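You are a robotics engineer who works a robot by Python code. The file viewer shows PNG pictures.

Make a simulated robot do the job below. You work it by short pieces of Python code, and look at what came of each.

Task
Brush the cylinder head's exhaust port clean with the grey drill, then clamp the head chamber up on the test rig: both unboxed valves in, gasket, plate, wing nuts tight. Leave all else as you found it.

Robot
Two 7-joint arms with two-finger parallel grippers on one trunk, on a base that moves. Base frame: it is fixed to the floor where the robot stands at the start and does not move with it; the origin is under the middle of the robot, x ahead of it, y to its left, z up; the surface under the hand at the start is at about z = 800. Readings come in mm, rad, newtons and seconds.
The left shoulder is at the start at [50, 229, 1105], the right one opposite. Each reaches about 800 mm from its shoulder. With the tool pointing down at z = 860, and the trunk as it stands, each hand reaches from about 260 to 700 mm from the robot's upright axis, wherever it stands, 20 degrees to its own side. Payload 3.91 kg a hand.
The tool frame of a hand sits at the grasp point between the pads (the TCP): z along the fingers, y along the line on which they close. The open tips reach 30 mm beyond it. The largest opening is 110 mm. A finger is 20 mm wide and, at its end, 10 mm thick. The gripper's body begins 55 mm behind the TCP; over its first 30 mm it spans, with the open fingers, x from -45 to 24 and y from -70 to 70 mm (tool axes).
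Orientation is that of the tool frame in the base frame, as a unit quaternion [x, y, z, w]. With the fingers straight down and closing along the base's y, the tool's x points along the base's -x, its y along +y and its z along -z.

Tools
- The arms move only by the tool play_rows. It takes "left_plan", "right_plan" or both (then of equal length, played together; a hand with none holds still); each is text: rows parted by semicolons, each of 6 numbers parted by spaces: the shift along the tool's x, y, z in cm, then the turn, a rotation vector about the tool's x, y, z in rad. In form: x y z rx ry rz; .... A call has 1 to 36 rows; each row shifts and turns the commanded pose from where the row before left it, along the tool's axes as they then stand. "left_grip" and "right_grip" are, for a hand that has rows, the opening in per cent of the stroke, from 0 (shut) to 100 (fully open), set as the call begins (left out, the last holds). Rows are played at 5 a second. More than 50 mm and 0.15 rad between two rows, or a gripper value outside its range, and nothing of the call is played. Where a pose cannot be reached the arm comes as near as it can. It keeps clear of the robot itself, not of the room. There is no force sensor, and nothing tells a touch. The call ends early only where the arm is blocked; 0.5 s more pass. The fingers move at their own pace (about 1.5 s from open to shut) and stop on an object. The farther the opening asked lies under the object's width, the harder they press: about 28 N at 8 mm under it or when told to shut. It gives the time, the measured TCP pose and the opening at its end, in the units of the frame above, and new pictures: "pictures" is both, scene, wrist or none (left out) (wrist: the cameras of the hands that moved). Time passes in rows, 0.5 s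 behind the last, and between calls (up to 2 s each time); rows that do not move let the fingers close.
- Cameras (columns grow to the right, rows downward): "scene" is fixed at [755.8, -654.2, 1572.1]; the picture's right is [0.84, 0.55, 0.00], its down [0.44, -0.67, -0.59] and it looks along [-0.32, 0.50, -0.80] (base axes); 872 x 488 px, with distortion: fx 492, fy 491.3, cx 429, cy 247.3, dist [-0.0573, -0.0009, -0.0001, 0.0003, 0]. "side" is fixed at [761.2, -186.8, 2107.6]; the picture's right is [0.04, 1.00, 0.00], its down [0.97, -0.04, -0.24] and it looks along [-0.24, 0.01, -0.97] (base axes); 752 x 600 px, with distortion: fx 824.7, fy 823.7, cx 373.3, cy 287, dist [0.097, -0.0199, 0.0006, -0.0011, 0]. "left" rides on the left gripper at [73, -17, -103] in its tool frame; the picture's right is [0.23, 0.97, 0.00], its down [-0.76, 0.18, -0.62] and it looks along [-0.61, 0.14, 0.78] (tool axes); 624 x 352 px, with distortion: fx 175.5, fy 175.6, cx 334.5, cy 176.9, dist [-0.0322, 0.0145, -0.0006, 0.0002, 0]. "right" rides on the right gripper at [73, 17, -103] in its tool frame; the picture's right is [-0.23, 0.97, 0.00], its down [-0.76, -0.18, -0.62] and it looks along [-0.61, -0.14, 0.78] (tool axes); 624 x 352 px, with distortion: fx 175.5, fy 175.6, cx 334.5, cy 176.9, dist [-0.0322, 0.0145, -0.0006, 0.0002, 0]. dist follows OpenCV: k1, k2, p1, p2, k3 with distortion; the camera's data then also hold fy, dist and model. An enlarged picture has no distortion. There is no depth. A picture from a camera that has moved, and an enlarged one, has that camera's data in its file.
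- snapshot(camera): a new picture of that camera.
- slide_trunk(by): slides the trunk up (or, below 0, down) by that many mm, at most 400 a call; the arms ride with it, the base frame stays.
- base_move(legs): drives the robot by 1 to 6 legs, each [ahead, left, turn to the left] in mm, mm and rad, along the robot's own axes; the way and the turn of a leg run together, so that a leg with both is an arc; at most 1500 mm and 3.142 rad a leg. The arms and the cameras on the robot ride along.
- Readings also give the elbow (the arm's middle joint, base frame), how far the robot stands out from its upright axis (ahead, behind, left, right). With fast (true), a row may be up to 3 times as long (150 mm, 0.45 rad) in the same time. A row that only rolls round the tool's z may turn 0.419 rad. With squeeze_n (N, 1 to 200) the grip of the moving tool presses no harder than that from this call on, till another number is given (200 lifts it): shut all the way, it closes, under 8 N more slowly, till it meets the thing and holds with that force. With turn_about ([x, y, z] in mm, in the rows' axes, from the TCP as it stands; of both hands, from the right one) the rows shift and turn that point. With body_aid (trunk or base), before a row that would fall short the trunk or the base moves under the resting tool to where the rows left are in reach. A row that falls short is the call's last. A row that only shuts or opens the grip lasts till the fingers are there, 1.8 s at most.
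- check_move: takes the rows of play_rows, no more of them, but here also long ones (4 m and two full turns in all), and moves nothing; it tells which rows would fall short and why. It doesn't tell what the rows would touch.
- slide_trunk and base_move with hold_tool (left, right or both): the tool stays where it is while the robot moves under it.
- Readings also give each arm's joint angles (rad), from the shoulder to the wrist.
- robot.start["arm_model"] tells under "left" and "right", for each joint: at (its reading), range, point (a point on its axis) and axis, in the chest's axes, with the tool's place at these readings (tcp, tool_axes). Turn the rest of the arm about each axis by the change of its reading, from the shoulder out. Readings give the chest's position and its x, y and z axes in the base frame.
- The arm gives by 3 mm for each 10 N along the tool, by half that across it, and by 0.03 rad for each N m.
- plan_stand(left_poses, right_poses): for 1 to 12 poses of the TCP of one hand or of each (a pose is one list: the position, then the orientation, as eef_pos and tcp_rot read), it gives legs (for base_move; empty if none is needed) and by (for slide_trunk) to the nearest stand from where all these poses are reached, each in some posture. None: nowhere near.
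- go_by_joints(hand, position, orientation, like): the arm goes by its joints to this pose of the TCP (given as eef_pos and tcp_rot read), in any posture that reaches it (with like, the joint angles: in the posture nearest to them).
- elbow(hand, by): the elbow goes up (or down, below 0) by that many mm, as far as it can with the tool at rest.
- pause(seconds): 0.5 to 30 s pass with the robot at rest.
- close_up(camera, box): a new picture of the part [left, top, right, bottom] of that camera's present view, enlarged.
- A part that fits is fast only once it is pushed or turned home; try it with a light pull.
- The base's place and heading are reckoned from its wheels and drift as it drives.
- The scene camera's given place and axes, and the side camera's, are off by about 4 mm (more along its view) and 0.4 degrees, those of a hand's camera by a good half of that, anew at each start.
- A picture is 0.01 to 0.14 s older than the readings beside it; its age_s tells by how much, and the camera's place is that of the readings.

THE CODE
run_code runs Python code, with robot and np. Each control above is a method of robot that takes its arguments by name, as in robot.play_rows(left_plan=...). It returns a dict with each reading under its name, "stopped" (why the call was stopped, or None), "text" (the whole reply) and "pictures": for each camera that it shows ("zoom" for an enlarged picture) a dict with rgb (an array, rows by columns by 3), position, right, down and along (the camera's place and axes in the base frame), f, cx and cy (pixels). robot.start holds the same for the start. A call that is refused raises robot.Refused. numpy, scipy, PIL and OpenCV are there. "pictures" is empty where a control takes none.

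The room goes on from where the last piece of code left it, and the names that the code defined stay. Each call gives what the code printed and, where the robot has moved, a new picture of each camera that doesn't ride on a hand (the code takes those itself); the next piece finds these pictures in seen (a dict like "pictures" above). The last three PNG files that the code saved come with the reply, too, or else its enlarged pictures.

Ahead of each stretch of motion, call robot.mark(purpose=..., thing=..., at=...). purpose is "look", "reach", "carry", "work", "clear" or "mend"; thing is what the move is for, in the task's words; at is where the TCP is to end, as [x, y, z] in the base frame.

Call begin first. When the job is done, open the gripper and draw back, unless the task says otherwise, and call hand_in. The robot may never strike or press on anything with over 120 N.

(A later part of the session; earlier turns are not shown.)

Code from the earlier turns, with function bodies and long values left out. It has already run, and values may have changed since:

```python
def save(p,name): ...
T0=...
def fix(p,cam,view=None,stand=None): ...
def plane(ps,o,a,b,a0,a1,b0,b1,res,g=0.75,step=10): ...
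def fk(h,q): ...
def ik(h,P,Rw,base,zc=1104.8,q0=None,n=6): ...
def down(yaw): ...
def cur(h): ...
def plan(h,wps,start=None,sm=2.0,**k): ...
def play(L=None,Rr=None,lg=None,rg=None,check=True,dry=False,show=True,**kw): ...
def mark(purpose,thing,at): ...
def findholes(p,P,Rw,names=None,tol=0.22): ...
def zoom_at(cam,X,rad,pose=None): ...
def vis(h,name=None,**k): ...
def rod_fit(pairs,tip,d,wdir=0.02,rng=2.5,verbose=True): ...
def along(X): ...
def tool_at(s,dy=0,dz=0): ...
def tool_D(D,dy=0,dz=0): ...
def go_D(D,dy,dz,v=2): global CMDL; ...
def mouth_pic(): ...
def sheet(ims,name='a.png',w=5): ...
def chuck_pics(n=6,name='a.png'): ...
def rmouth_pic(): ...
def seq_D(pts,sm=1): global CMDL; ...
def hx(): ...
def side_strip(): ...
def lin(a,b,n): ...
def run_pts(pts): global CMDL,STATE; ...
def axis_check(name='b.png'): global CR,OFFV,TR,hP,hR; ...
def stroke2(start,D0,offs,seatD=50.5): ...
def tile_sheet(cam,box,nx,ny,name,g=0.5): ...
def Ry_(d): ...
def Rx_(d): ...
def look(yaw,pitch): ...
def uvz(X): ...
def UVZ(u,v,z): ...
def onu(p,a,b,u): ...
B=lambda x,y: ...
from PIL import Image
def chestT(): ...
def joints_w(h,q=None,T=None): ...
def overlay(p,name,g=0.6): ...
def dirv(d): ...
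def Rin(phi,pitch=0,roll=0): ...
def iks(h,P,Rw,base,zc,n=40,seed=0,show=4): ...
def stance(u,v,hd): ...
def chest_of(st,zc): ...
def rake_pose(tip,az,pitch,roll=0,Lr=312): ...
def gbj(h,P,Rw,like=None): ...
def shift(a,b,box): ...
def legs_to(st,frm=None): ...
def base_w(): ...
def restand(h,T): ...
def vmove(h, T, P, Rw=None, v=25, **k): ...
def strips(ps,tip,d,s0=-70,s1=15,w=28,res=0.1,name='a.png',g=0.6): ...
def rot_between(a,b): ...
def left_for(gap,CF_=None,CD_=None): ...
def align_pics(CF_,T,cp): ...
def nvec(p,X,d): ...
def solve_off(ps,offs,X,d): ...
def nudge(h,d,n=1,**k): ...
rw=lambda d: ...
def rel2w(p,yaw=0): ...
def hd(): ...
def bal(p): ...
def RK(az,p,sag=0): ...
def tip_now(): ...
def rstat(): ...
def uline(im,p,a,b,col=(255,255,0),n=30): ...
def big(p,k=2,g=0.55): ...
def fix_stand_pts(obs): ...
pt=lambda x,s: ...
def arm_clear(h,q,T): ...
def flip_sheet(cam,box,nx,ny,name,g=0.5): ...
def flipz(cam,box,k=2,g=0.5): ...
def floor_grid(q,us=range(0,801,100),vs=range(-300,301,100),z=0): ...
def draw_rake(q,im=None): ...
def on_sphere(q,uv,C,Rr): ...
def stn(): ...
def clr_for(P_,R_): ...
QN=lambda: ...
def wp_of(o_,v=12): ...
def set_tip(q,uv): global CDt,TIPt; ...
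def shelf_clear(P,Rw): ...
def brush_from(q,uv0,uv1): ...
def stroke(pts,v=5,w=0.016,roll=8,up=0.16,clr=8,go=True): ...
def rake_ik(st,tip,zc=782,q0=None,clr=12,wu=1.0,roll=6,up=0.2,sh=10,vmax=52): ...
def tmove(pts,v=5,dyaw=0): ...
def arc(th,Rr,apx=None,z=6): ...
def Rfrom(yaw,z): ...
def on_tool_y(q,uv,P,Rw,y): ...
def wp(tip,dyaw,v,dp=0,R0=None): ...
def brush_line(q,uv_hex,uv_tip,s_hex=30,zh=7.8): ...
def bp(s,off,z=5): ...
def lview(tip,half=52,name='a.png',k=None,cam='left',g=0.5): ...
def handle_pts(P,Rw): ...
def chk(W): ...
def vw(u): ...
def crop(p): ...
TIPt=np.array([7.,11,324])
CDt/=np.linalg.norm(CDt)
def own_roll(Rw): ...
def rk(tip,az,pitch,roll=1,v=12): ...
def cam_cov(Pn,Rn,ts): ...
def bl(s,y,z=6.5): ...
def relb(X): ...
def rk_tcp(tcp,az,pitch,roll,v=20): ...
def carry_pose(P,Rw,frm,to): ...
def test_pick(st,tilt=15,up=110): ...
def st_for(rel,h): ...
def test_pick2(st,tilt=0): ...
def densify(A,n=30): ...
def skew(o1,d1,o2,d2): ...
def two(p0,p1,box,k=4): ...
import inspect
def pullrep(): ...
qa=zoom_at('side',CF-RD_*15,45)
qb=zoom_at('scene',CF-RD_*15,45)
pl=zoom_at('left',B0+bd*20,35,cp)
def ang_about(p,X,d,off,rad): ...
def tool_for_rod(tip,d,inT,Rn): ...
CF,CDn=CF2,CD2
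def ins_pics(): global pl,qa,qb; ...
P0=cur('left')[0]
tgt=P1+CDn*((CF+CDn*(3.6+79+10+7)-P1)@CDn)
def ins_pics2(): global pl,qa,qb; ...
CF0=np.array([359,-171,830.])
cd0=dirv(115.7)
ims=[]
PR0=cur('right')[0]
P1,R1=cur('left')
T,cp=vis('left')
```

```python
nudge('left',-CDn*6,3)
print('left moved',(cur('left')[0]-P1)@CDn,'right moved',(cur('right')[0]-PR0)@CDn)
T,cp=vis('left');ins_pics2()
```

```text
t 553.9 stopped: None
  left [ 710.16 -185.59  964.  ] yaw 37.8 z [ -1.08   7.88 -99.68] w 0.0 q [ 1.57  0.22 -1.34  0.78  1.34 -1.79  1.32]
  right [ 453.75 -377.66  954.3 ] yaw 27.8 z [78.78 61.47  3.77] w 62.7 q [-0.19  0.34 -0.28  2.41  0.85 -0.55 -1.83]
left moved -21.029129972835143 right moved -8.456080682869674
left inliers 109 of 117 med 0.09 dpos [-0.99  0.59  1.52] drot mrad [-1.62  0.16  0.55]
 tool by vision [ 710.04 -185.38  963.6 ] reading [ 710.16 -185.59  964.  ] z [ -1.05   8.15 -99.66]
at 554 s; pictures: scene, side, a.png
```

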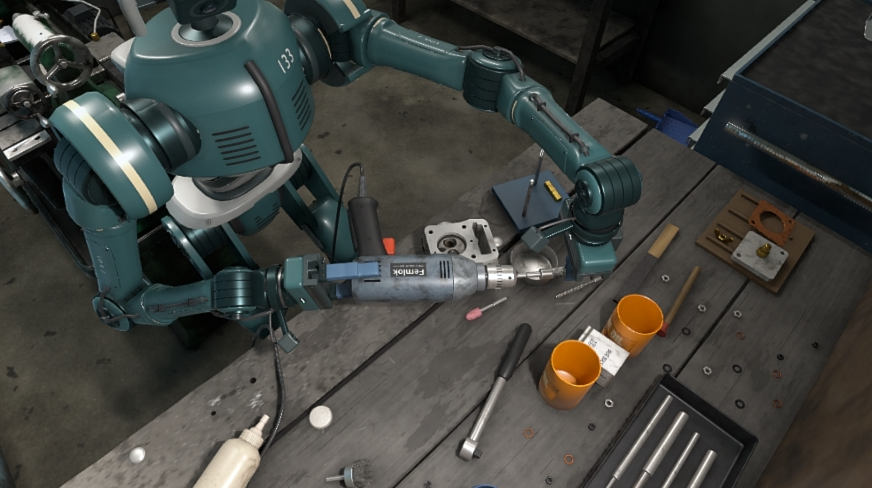

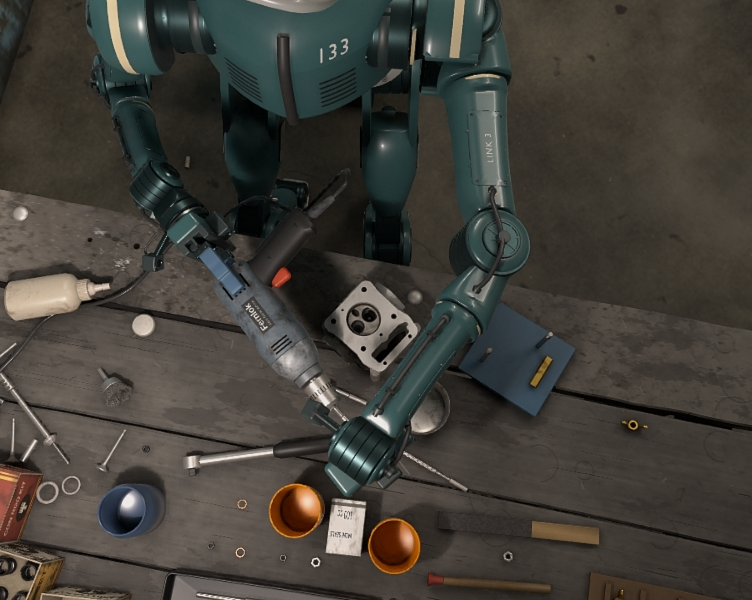

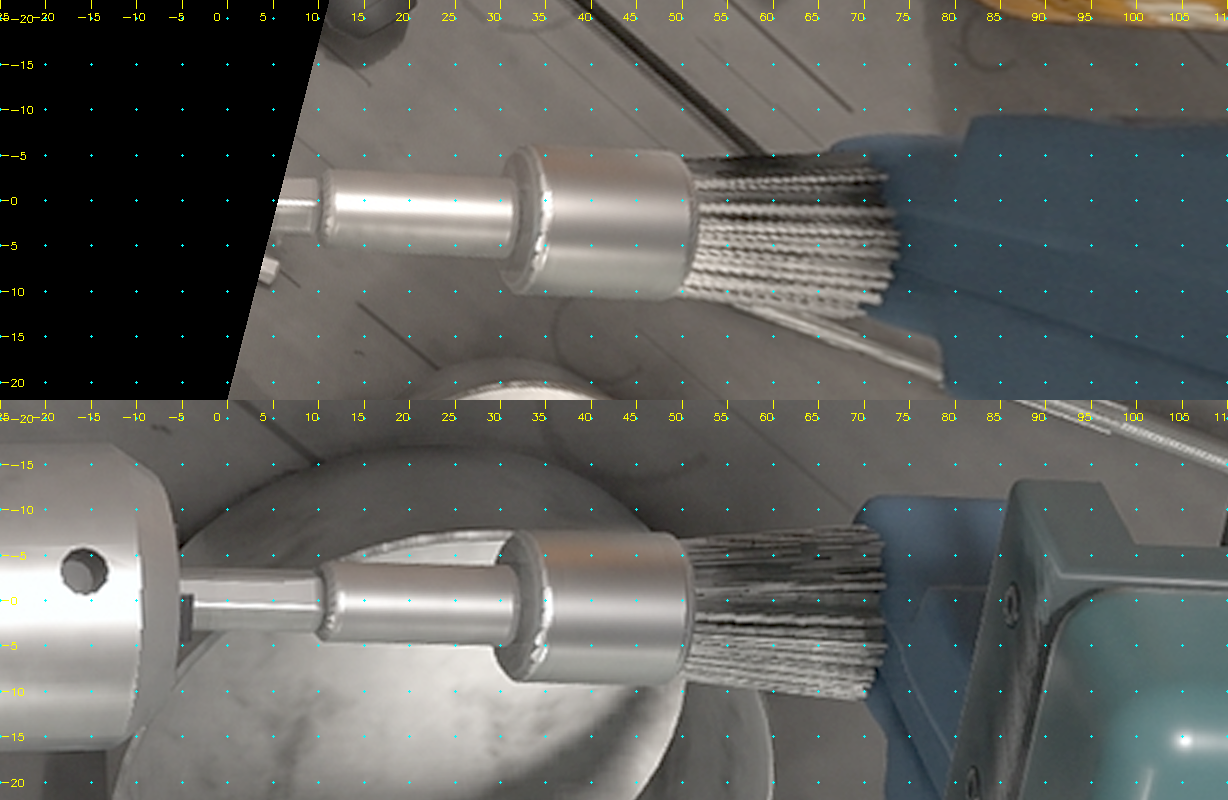

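```python
nl=np.array([-0.6,0.8,0])
nudge('left',-nl*5+[0,0,1],5)
print('left moved',(cur('left')[0]-P1)@CDn,'right moved',(cur('right')[0]-PR0)@CDn)
T,cp=vis('left');ins_pics2()
```

```text
t 555.1 stopped: None
  left [ 713.53 -189.63  963.2 ] yaw 37.8 z [ -1.08   7.88 -99.68] w 0.0 q [ 1.57  0.2  -1.34  0.74  1.34 -1.79  1.3 ]
  right [ 453.55 -377.56  954.7 ] yaw 25.6 z [78.96 61.2   4.5 ] w 62.7 q [-0.2   0.34 -0.28  2.41  0.85 -0.55 -1.83]
left moved -20.725980967285867 right moved -8.565312693351517
left inliers 108 of 118 med 0.10 dpos [-0.21  0.7   0.17] drot mrad [ 1.02 -0.12 -1.11]
 tool by vision [ 712.39 -189.66  964.3 ] reading [ 713.53 -189.63  963.2 ] z [ -1.05   8.24 -99.65]
at 555 s; pictures: scene, side, a.png
```

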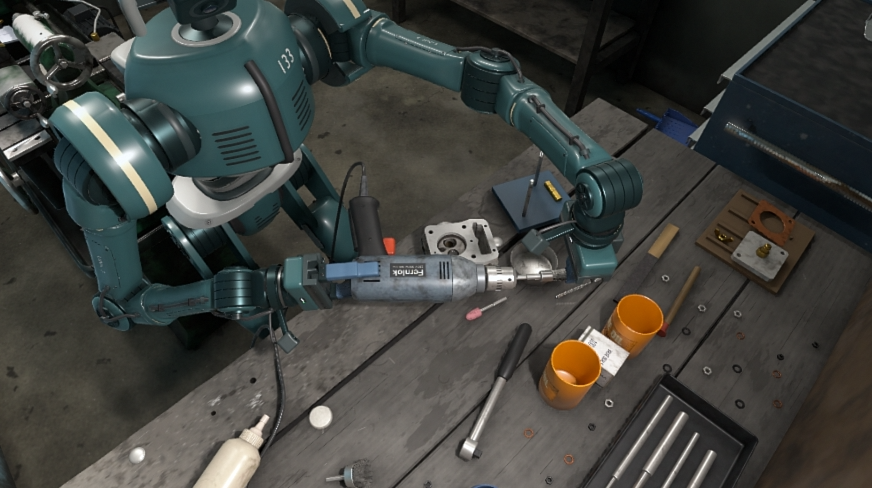

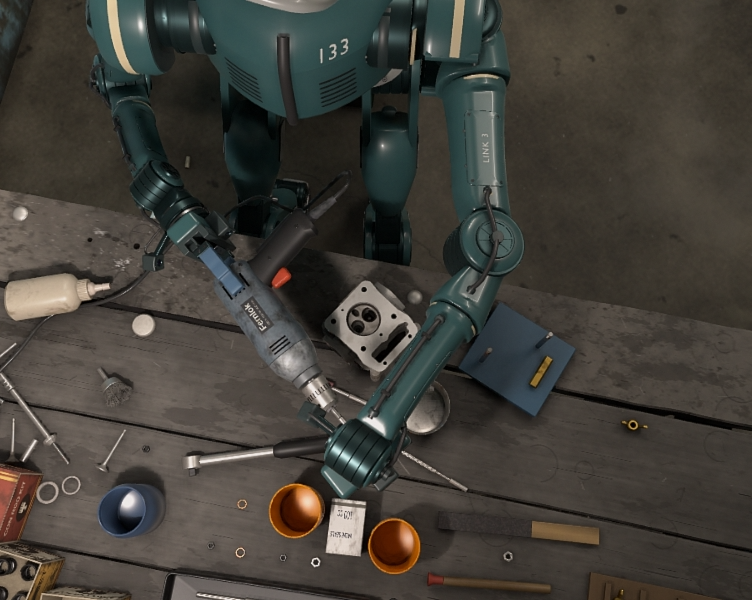

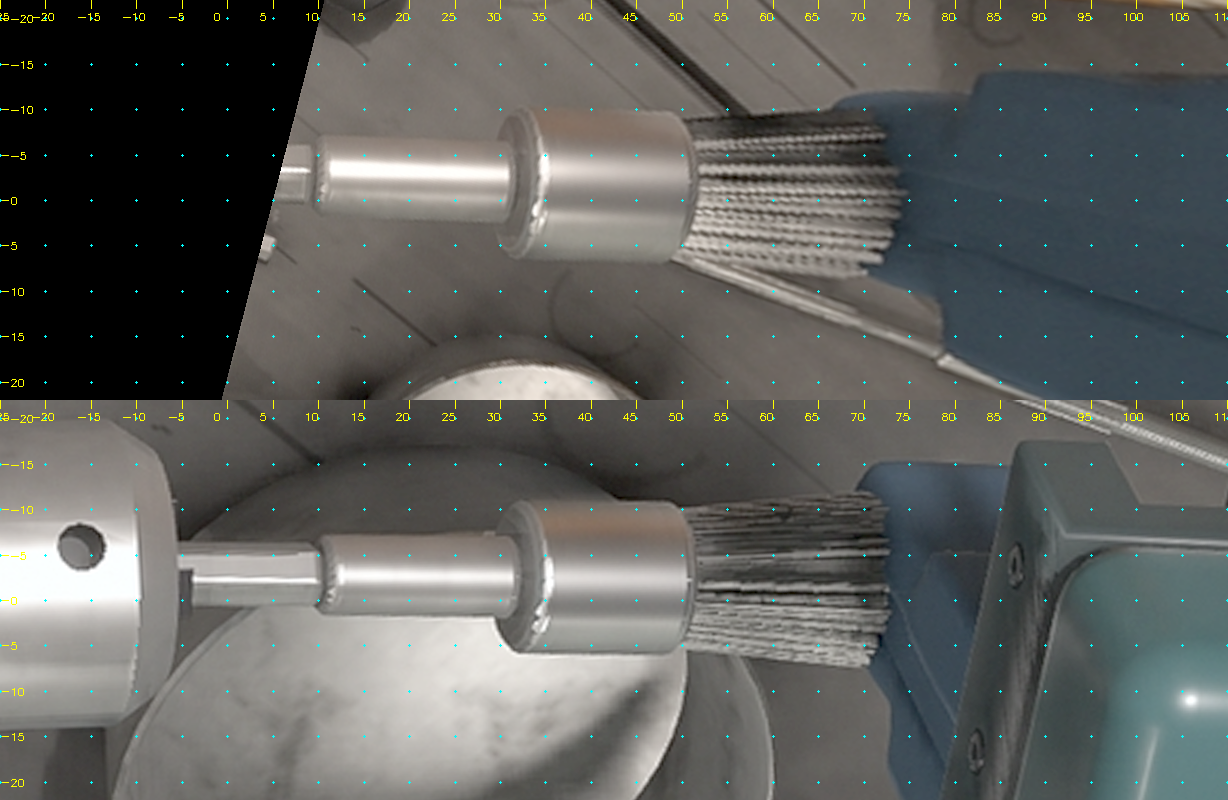

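```python
tipc=CF+CDn*72+solve_off([pl,qb],[-0.7,-2.2],CF,CDn)
Tt=T[1].T@(tipc-T[0]);print('tip in tool',Tt)
ax=cur('left')[1].T@(-CDn)
rows=[np.r_[0,0,0,ax*np.radians(4)]]*4
r=play(rows,check=False,turn_about=[float(x) for x in Tt])
print('left moved',(cur('left')[0]-P1)@CDn,'right moved',(cur('right')[0]-PR0)@CDn)
T,cp=vis('left');ins_pics2()
qb=zoom_at('scene',CF+CDn*0,32);strips([qb],CF,CDn,-35,25,22,0.05,'b.png')
```

```text
tip in tool [ 8.64  1.09 22.37]
t 556.4 stopped: None
  left [ 710.27 -186.19  966.3 ] yaw 38.3 z [ 15.97 -13.9  -97.73] w 0.0 q [ 1.48  0.43 -1.22  1.12  1.34 -1.6   1.45]
  right [ 452.44 -377.48  955.5 ] yaw 25.9 z [78.61 61.64  4.56] w 62.6 q [-0.19  0.34 -0.28  2.41  0.86 -0.54 -1.83]
left moved -21.32590445451315 right moved -9.41090850610781
left inliers 41 of 45 med 0.08 dpos [-0.65  1.49 -0.31] drot mrad [ 0.41 -0.3  -1.63]
 tool by vision [ 709.58 -185.58  965.25] reading [ 710.27 -186.19  966.3 ] z [ 15.84 -13.79 -97.77]
at 556 s; pictures: scene, side, a.png, b.png
```

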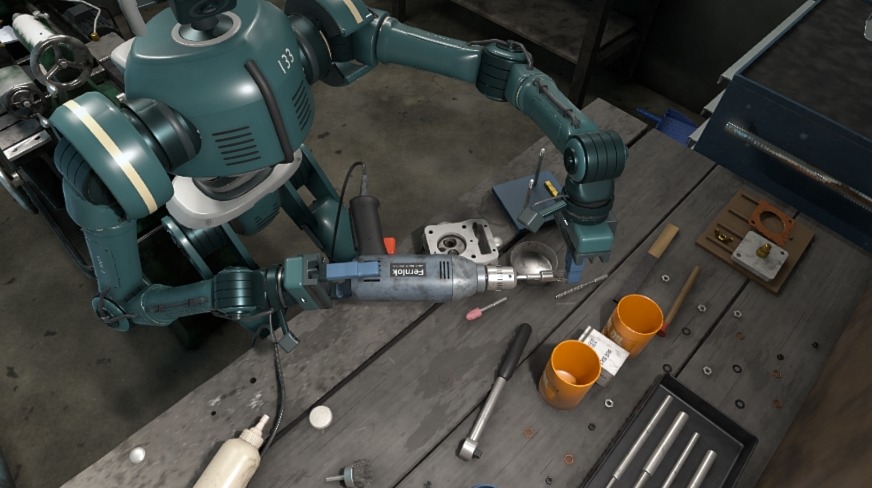

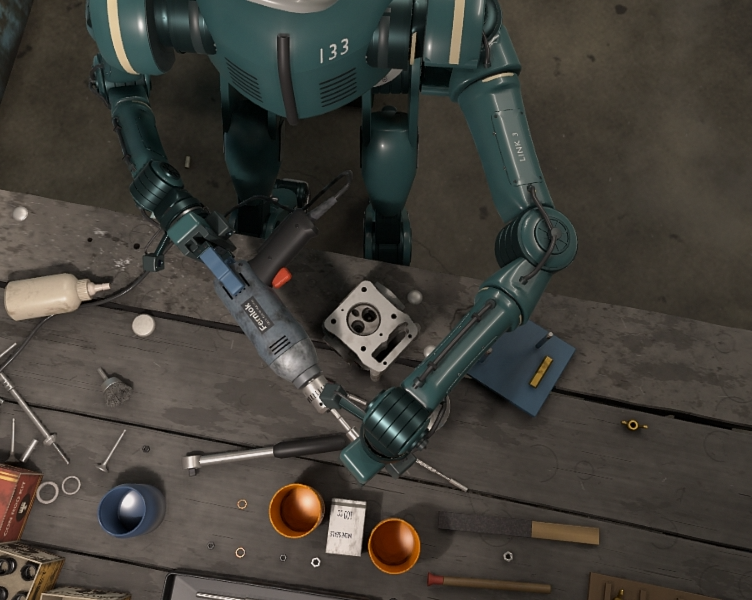

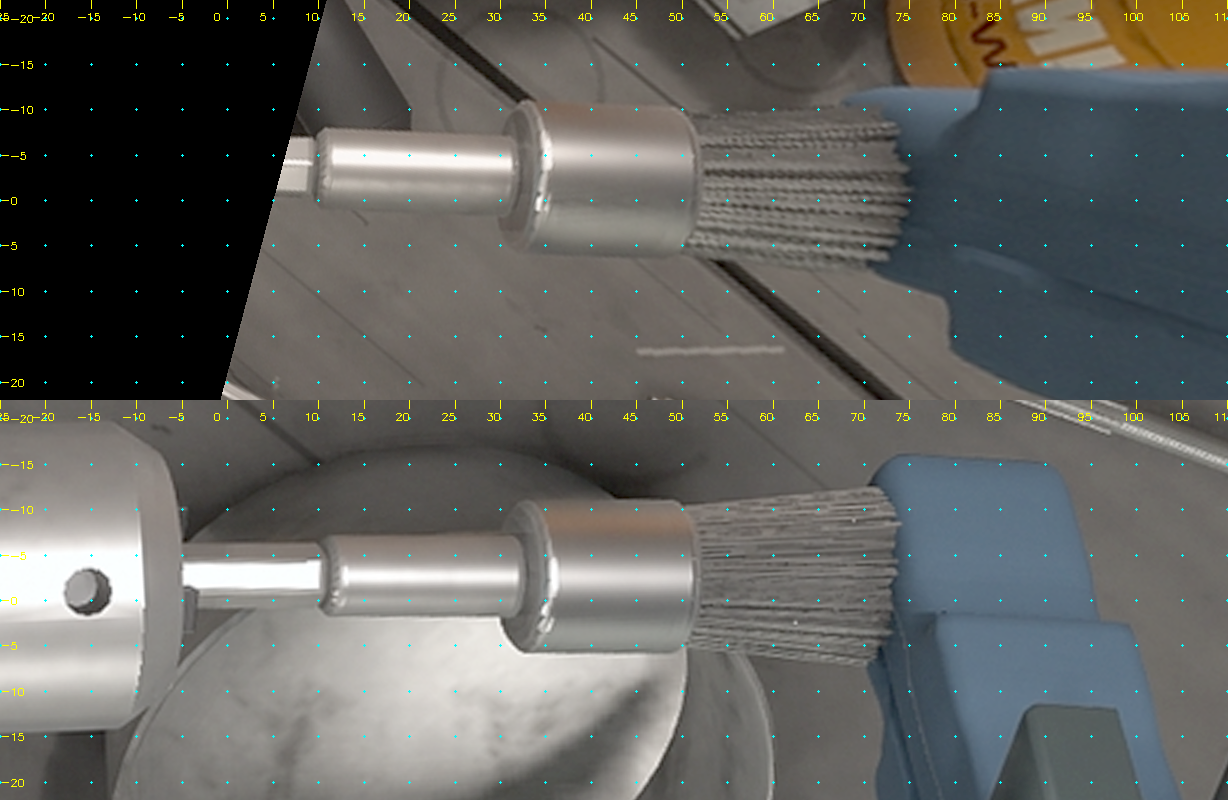

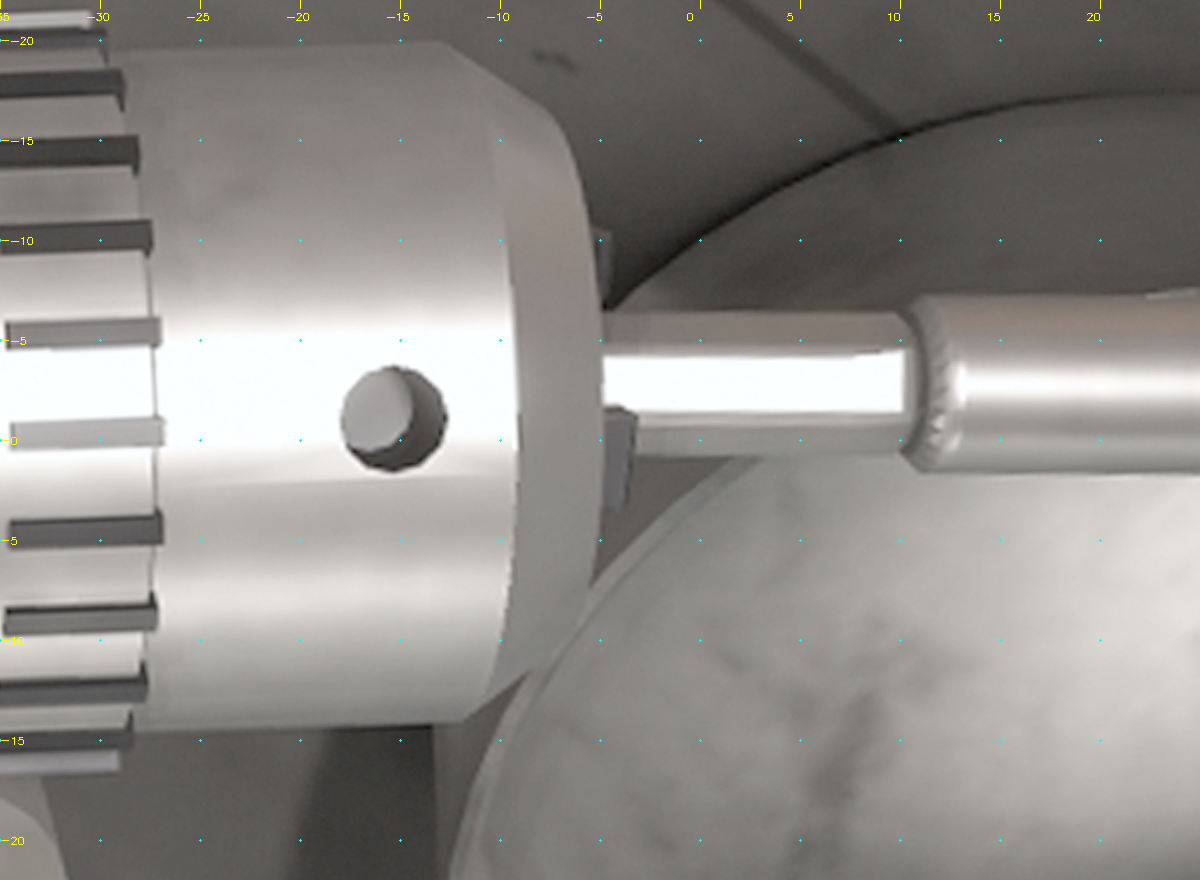

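```python
nudge('left',-CDn*8-nl*1.5,3)
print('left moved',(cur('left')[0]-P1)@CDn,'right moved',(cur('right')[0]-PR0)@CDn)
T,cp=vis('left');ins_pics2()
qb=zoom_at('scene',CF+CDn*0,32);strips([qb],CF,CDn,-35,25,22,0.05,'b.png')
```

```text
t 557.2 stopped: None
  left [ 706.43 -189.75  965.9 ] yaw 38.5 z [ 15.95 -13.69 -97.77] w 0.0 q [ 1.47  0.43 -1.22  1.15  1.34 -1.6   1.48]
  right [ 451.84 -377.09  953.1 ] yaw 28.3 z [78.78 61.48  3.65] w 62.6 q [-0.2   0.34 -0.28  2.41  0.85 -0.56 -1.83]
left moved -26.529429860654528 right moved -9.635750141435093
left inliers 37 of 44 med 0.09 dpos [-1.51  1.57  0.11] drot mrad [ 0.06 -1.13 -1.06]
 tool by vision [ 705.57 -189.19  964.96] reading [ 706.43 -189.75  965.9 ] z [ 16.27 -13.66 -97.72]
at 557 s; pictures: scene, side, a.png, b.png
```

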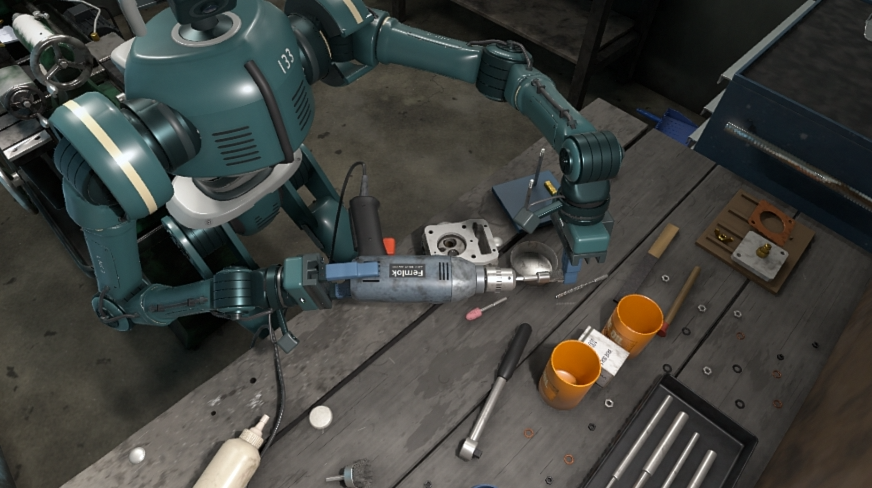

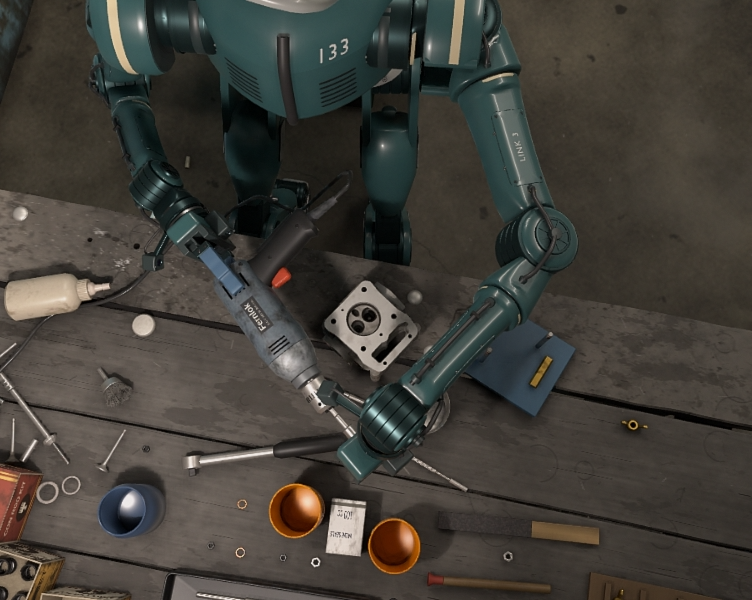

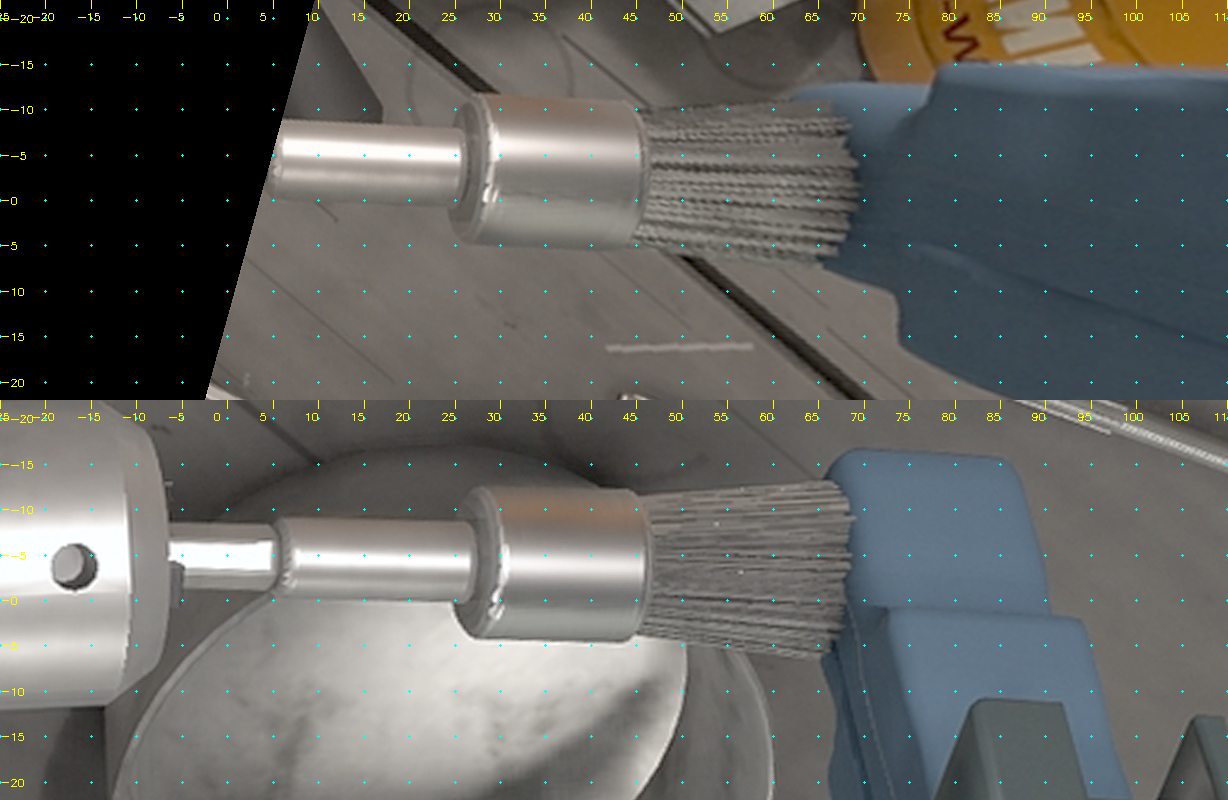

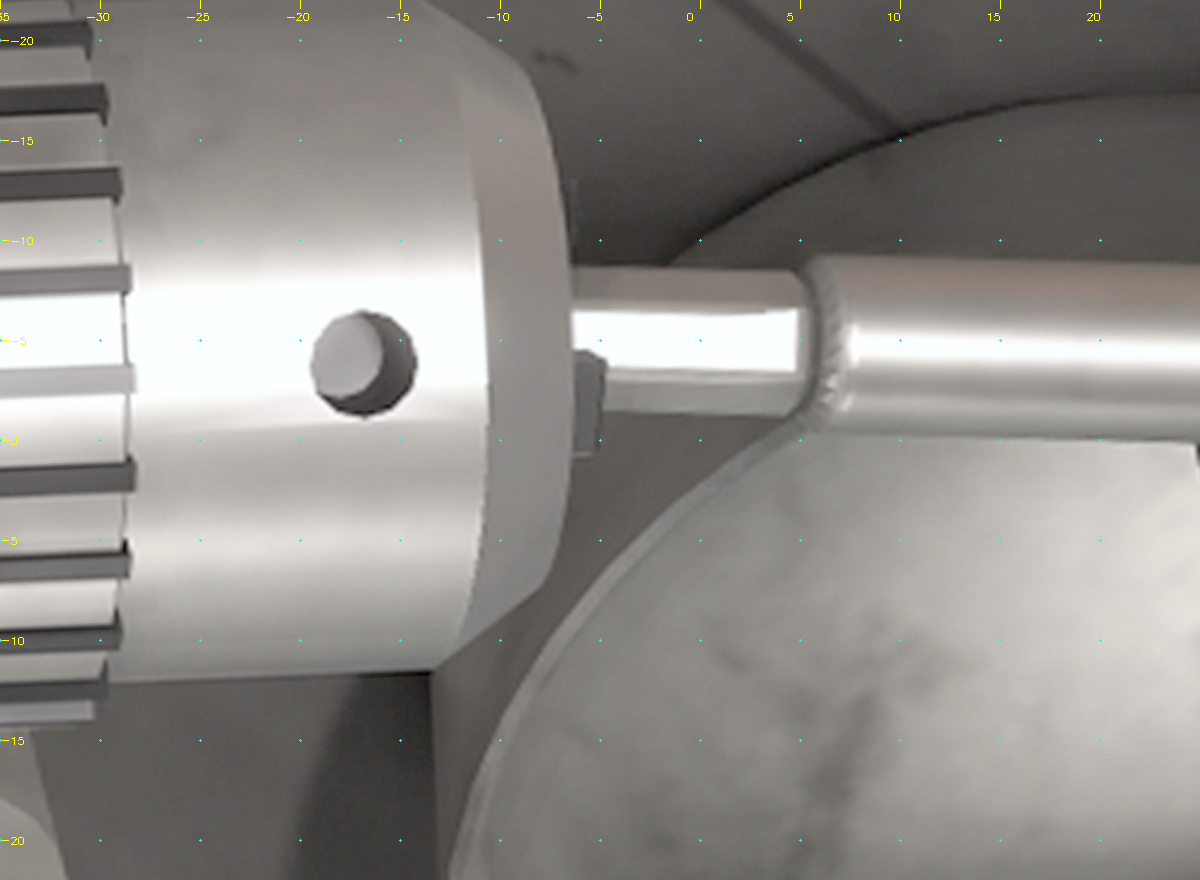

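```python
print(own_roll(Rin(95,0,-5)),own_roll(cur('right')[1]),CDt,TIPt)
for n in ['DHOME','AX0','AXD','STIP','CY','CZ','HinT','OFFV','PORT','HM','TR','CR','hP','hR']:
    print(n,globals().get(n))
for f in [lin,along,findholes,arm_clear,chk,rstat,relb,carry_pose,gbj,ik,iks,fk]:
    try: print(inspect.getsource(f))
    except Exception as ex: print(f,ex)
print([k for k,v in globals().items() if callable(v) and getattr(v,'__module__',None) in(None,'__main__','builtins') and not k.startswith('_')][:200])
```

```text
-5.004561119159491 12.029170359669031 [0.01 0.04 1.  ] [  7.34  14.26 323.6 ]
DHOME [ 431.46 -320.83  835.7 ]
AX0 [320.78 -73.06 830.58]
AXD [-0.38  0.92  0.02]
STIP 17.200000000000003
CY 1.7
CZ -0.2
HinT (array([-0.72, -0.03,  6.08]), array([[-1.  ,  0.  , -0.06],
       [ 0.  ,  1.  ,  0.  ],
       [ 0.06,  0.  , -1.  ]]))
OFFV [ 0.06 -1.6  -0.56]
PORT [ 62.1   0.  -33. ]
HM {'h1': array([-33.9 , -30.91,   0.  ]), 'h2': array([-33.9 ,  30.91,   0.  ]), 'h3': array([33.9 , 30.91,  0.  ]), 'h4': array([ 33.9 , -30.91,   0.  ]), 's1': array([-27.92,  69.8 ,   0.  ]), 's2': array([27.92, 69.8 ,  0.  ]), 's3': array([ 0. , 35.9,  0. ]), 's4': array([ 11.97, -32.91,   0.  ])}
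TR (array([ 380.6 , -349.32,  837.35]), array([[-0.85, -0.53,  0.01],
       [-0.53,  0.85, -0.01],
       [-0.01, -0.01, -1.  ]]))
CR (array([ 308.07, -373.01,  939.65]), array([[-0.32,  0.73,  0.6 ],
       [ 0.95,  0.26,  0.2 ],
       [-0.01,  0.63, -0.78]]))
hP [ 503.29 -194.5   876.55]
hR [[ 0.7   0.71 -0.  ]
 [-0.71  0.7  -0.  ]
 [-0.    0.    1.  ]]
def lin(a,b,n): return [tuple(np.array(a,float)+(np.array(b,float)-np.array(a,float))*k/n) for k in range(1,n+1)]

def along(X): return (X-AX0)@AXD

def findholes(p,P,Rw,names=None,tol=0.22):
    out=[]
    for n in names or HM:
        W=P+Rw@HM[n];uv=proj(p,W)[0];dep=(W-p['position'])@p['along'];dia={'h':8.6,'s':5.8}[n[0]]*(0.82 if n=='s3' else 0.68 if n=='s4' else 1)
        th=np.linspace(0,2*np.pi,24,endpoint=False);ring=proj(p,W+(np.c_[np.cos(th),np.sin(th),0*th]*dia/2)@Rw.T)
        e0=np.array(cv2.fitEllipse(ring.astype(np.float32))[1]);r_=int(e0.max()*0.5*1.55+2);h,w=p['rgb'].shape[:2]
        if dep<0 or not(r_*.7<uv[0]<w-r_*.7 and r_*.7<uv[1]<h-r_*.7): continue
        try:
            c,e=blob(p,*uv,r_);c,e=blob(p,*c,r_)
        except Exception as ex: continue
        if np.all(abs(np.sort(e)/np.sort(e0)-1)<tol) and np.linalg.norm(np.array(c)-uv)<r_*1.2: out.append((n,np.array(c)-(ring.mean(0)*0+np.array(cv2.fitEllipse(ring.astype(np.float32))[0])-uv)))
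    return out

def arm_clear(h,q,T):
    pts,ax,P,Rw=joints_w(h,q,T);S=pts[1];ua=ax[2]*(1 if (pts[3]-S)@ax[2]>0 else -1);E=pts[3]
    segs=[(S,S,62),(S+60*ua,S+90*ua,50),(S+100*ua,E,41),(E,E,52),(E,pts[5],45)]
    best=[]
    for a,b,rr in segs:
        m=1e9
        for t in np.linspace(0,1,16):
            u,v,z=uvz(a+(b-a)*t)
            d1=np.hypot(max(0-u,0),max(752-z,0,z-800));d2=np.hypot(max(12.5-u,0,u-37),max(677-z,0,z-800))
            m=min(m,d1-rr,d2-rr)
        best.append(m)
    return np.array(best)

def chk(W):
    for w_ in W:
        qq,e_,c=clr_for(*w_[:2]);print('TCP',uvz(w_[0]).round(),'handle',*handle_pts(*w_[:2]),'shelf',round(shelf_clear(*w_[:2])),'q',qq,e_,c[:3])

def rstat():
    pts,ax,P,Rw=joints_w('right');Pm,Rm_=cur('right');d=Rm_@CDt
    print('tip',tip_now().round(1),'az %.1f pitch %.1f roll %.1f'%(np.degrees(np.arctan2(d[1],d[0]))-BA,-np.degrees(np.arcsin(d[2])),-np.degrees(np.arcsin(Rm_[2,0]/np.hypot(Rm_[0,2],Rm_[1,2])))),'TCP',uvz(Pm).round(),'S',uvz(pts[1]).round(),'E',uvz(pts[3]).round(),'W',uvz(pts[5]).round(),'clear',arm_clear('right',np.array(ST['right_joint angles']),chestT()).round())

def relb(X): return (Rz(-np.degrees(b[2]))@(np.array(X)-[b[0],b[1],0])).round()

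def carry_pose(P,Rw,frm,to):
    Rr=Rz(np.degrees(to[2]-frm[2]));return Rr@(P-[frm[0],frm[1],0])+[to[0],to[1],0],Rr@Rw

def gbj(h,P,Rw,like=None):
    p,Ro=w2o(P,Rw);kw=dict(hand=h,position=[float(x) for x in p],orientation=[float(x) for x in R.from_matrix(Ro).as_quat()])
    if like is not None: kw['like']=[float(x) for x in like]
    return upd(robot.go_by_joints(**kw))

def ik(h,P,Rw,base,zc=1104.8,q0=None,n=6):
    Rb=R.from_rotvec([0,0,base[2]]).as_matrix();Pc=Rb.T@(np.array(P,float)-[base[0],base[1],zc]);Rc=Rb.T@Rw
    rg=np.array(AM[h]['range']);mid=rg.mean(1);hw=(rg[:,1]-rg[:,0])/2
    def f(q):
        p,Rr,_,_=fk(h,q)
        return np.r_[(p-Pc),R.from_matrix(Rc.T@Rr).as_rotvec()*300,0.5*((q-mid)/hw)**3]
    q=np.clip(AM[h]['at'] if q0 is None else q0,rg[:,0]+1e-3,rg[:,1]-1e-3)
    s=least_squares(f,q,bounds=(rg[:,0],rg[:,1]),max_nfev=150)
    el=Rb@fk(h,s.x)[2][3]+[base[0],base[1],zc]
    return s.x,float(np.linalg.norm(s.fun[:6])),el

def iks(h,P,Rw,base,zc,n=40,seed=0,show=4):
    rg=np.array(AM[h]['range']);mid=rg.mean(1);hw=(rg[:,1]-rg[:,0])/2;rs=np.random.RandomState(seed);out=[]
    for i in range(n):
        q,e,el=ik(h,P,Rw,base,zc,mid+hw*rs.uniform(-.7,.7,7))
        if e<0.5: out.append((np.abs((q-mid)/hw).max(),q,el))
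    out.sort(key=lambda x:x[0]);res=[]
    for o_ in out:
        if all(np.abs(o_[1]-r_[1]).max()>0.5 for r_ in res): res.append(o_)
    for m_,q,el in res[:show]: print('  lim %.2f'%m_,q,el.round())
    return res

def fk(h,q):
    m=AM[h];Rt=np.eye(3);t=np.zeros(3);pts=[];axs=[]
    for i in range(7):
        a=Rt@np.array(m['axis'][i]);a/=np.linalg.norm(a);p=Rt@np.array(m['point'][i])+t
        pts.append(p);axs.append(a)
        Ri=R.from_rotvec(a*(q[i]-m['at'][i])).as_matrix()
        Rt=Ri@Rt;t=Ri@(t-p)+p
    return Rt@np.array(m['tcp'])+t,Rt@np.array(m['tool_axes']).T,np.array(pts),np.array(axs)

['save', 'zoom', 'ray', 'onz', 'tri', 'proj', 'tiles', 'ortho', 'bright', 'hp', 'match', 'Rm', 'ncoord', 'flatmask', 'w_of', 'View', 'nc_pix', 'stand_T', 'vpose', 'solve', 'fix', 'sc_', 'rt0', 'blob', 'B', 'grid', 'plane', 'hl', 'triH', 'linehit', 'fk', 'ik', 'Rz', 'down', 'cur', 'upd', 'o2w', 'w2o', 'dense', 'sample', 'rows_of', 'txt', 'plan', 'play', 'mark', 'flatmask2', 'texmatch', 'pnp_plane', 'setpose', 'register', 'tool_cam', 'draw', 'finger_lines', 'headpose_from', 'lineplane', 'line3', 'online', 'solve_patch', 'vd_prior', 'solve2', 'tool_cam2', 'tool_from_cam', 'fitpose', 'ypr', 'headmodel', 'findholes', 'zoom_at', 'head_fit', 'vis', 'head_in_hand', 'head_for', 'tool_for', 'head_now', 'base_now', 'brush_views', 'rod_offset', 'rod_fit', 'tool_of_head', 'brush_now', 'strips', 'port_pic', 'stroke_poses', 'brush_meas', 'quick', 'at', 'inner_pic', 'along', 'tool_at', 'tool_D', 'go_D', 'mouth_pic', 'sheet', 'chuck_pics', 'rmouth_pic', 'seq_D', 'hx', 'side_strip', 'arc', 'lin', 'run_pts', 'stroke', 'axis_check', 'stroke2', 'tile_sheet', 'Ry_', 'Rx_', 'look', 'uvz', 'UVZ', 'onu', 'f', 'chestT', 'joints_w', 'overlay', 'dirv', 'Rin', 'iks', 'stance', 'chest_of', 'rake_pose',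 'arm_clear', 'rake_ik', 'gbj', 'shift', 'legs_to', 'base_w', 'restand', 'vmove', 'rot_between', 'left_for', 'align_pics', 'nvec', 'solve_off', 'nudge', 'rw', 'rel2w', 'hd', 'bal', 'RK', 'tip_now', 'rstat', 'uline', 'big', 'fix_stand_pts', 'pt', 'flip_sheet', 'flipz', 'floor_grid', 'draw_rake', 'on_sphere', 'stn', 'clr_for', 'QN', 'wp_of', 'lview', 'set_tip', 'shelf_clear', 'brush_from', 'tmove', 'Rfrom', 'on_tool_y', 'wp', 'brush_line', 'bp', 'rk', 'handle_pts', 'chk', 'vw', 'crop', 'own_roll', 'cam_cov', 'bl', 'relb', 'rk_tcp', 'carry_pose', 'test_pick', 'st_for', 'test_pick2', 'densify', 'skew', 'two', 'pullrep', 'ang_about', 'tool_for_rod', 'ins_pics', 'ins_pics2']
at 557 s; pictures: none, as the robot has not moved
```

```python
GD=CF-CDn*168+[0,0,6];print(GD)
P0,R0=cur('left')
L=plan('left',[(P0+CDn*36,None,14),(P0+CDn*44+[0,0,40],down(20),35),([640,-230,1065],down(-60),45),(GD+[0,0,85],down(-142.9),40)],w=0.146)
print(len(L))
Rr=[np.zeros(6)]*8+[np.r_[0,0,0,0,0,np.radians(-17)/8]]*8
mark('reach','grey drill',GD)
r=play(L[:5],check=False,show=False)
r=play(L[5:],Rr[5:],lg=92)
T,cp=vis('left')
qa=zoom_at('side',CF+CDn*10,75);qb=zoom_at('scene',CF+CDn*10,75)
strips([qa,qb],CF,CDn,-60,90,28,0.125,'a.png')
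pl=zoom_at('left',GD,75,cp);save(big(pl,2,0.7),'b.png')
```

```text
[ 512.3  -335.62  955.27]
27
t 564.3 stopped: None
  left [ 500.29 -339.15 1048.4 ] yaw -144.5 z [ -2.79  -2.39 -99.93] w 92.0 q [ 1.76  0.17 -1.38  1.5   1.77 -1.78 -1.02]
  right [ 459.74 -371.65  955.2 ] yaw -121.8 z [79.31 60.81  3.38] w 62.6 q [-0.14  0.39 -0.35  2.39  0.73 -0.51 -1.98]
left inliers 23 of 33 med 0.12 dpos [1.33 1.37 0.2 ] drot mrad [ 0.18  0.3  -3.  ]
 tool by vision [ 501.75 -339.07 1047.28] reading [ 500.29 -339.15 1048.4 ] z [ -2.95  -2.56 -99.92]
at 564 s; pictures: scene, side, a.png, b.png
```

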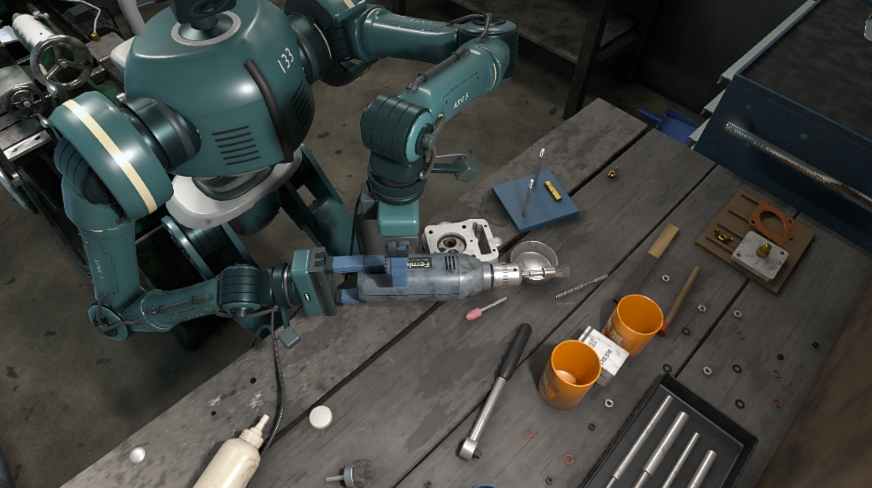

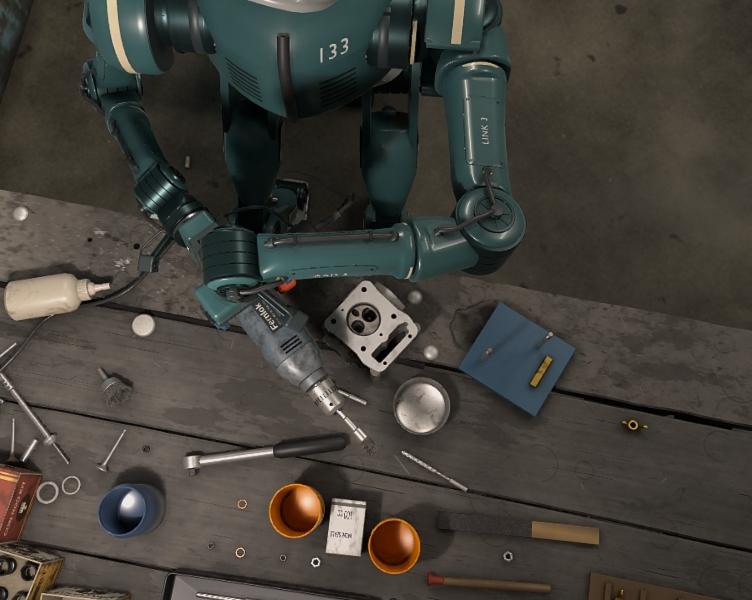

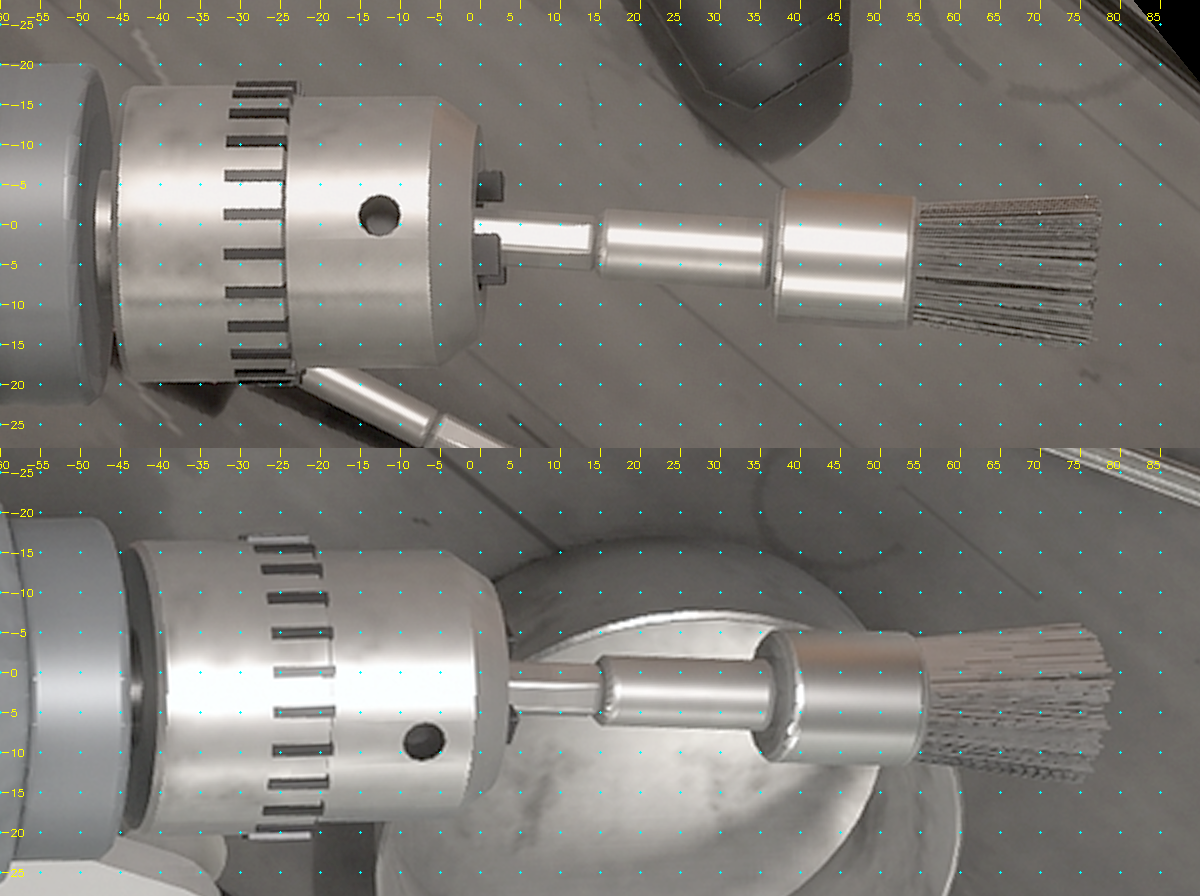

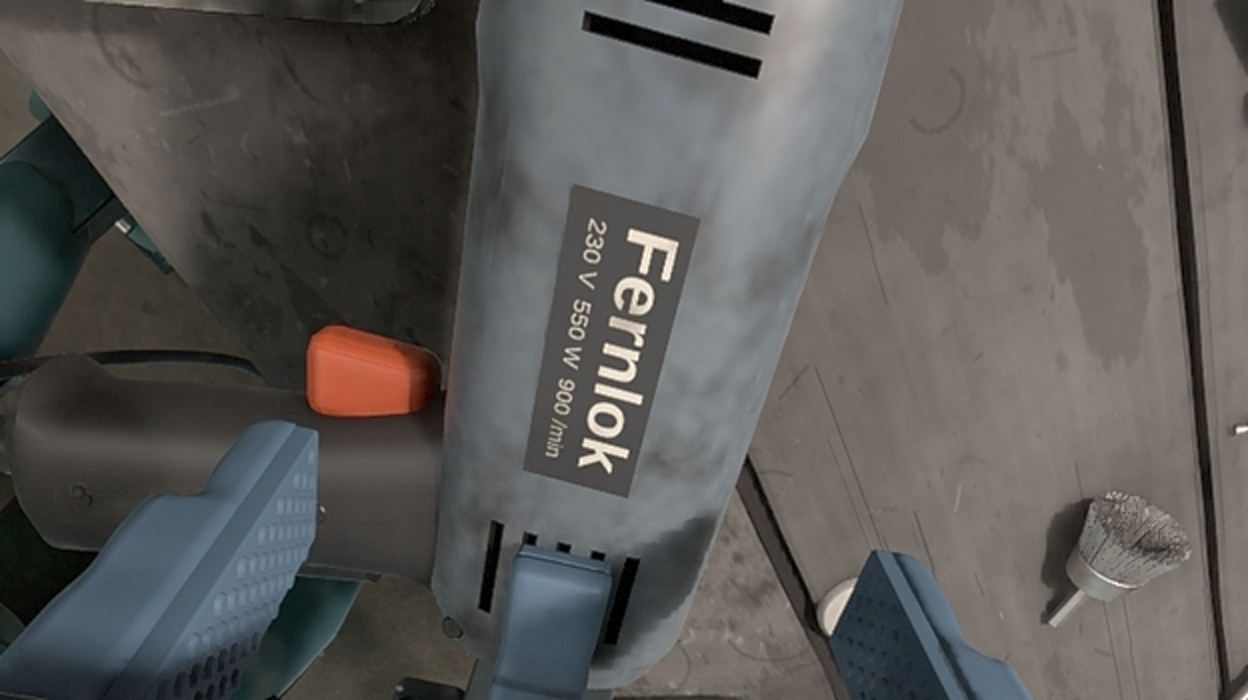

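```python
CF3,CD3=rod_fit([(qa,[(-42,-33,36.8),(-20,-7,33.7)]),(qb,[(-40,-30,36.8),(-19,-8,33.7)])],CF,CDn,wdir=0.005);print(CF3,CD3)
CF,CDn=CF3-CD3*0.8,CD3
nl=np.cross([0,0,1],CDn);nl/=np.linalg.norm(nl)
pl2=zoom_at('left',CF-CDn*150,120,cp)
Image.fromarray(plane([pl2],CF,-nl,CDn,-140,60,-260,-40,0.2,g=0.6,step=10)).save('a.png')
print('tool rel',(T[0]-CF)@CDn,(T[0]-CF)@nl,T[0][2]-CF[2],'right',(cur('right')[0]-CF)@CDn,(cur('right')[0]-CF)@nl)
```

```text
seg -37.5 off 1.05 w 36.50 [-0.6   0.8   0.02]
  seg -13.5 off 1.20 w 34.20 [-0.6   0.8   0.02]
  seg -35.0 off 2.13 w 36.95 [-0.49  0.68  0.55]
  seg -13.5 off 1.57 w 33.65 [-0.49  0.68  0.54]
  resid [ 0.11 -0.11 -0.21  0.21  0.06 -0.12]
[ 646.52 -234.57  948.77] [ 0.8   0.59 -0.02]
tool rel -179.51913299707633 1.9939981988331132 98.49012295406385 right -230.96425568566093 0.7513827666074493
at 564 s; pictures: a.png
```

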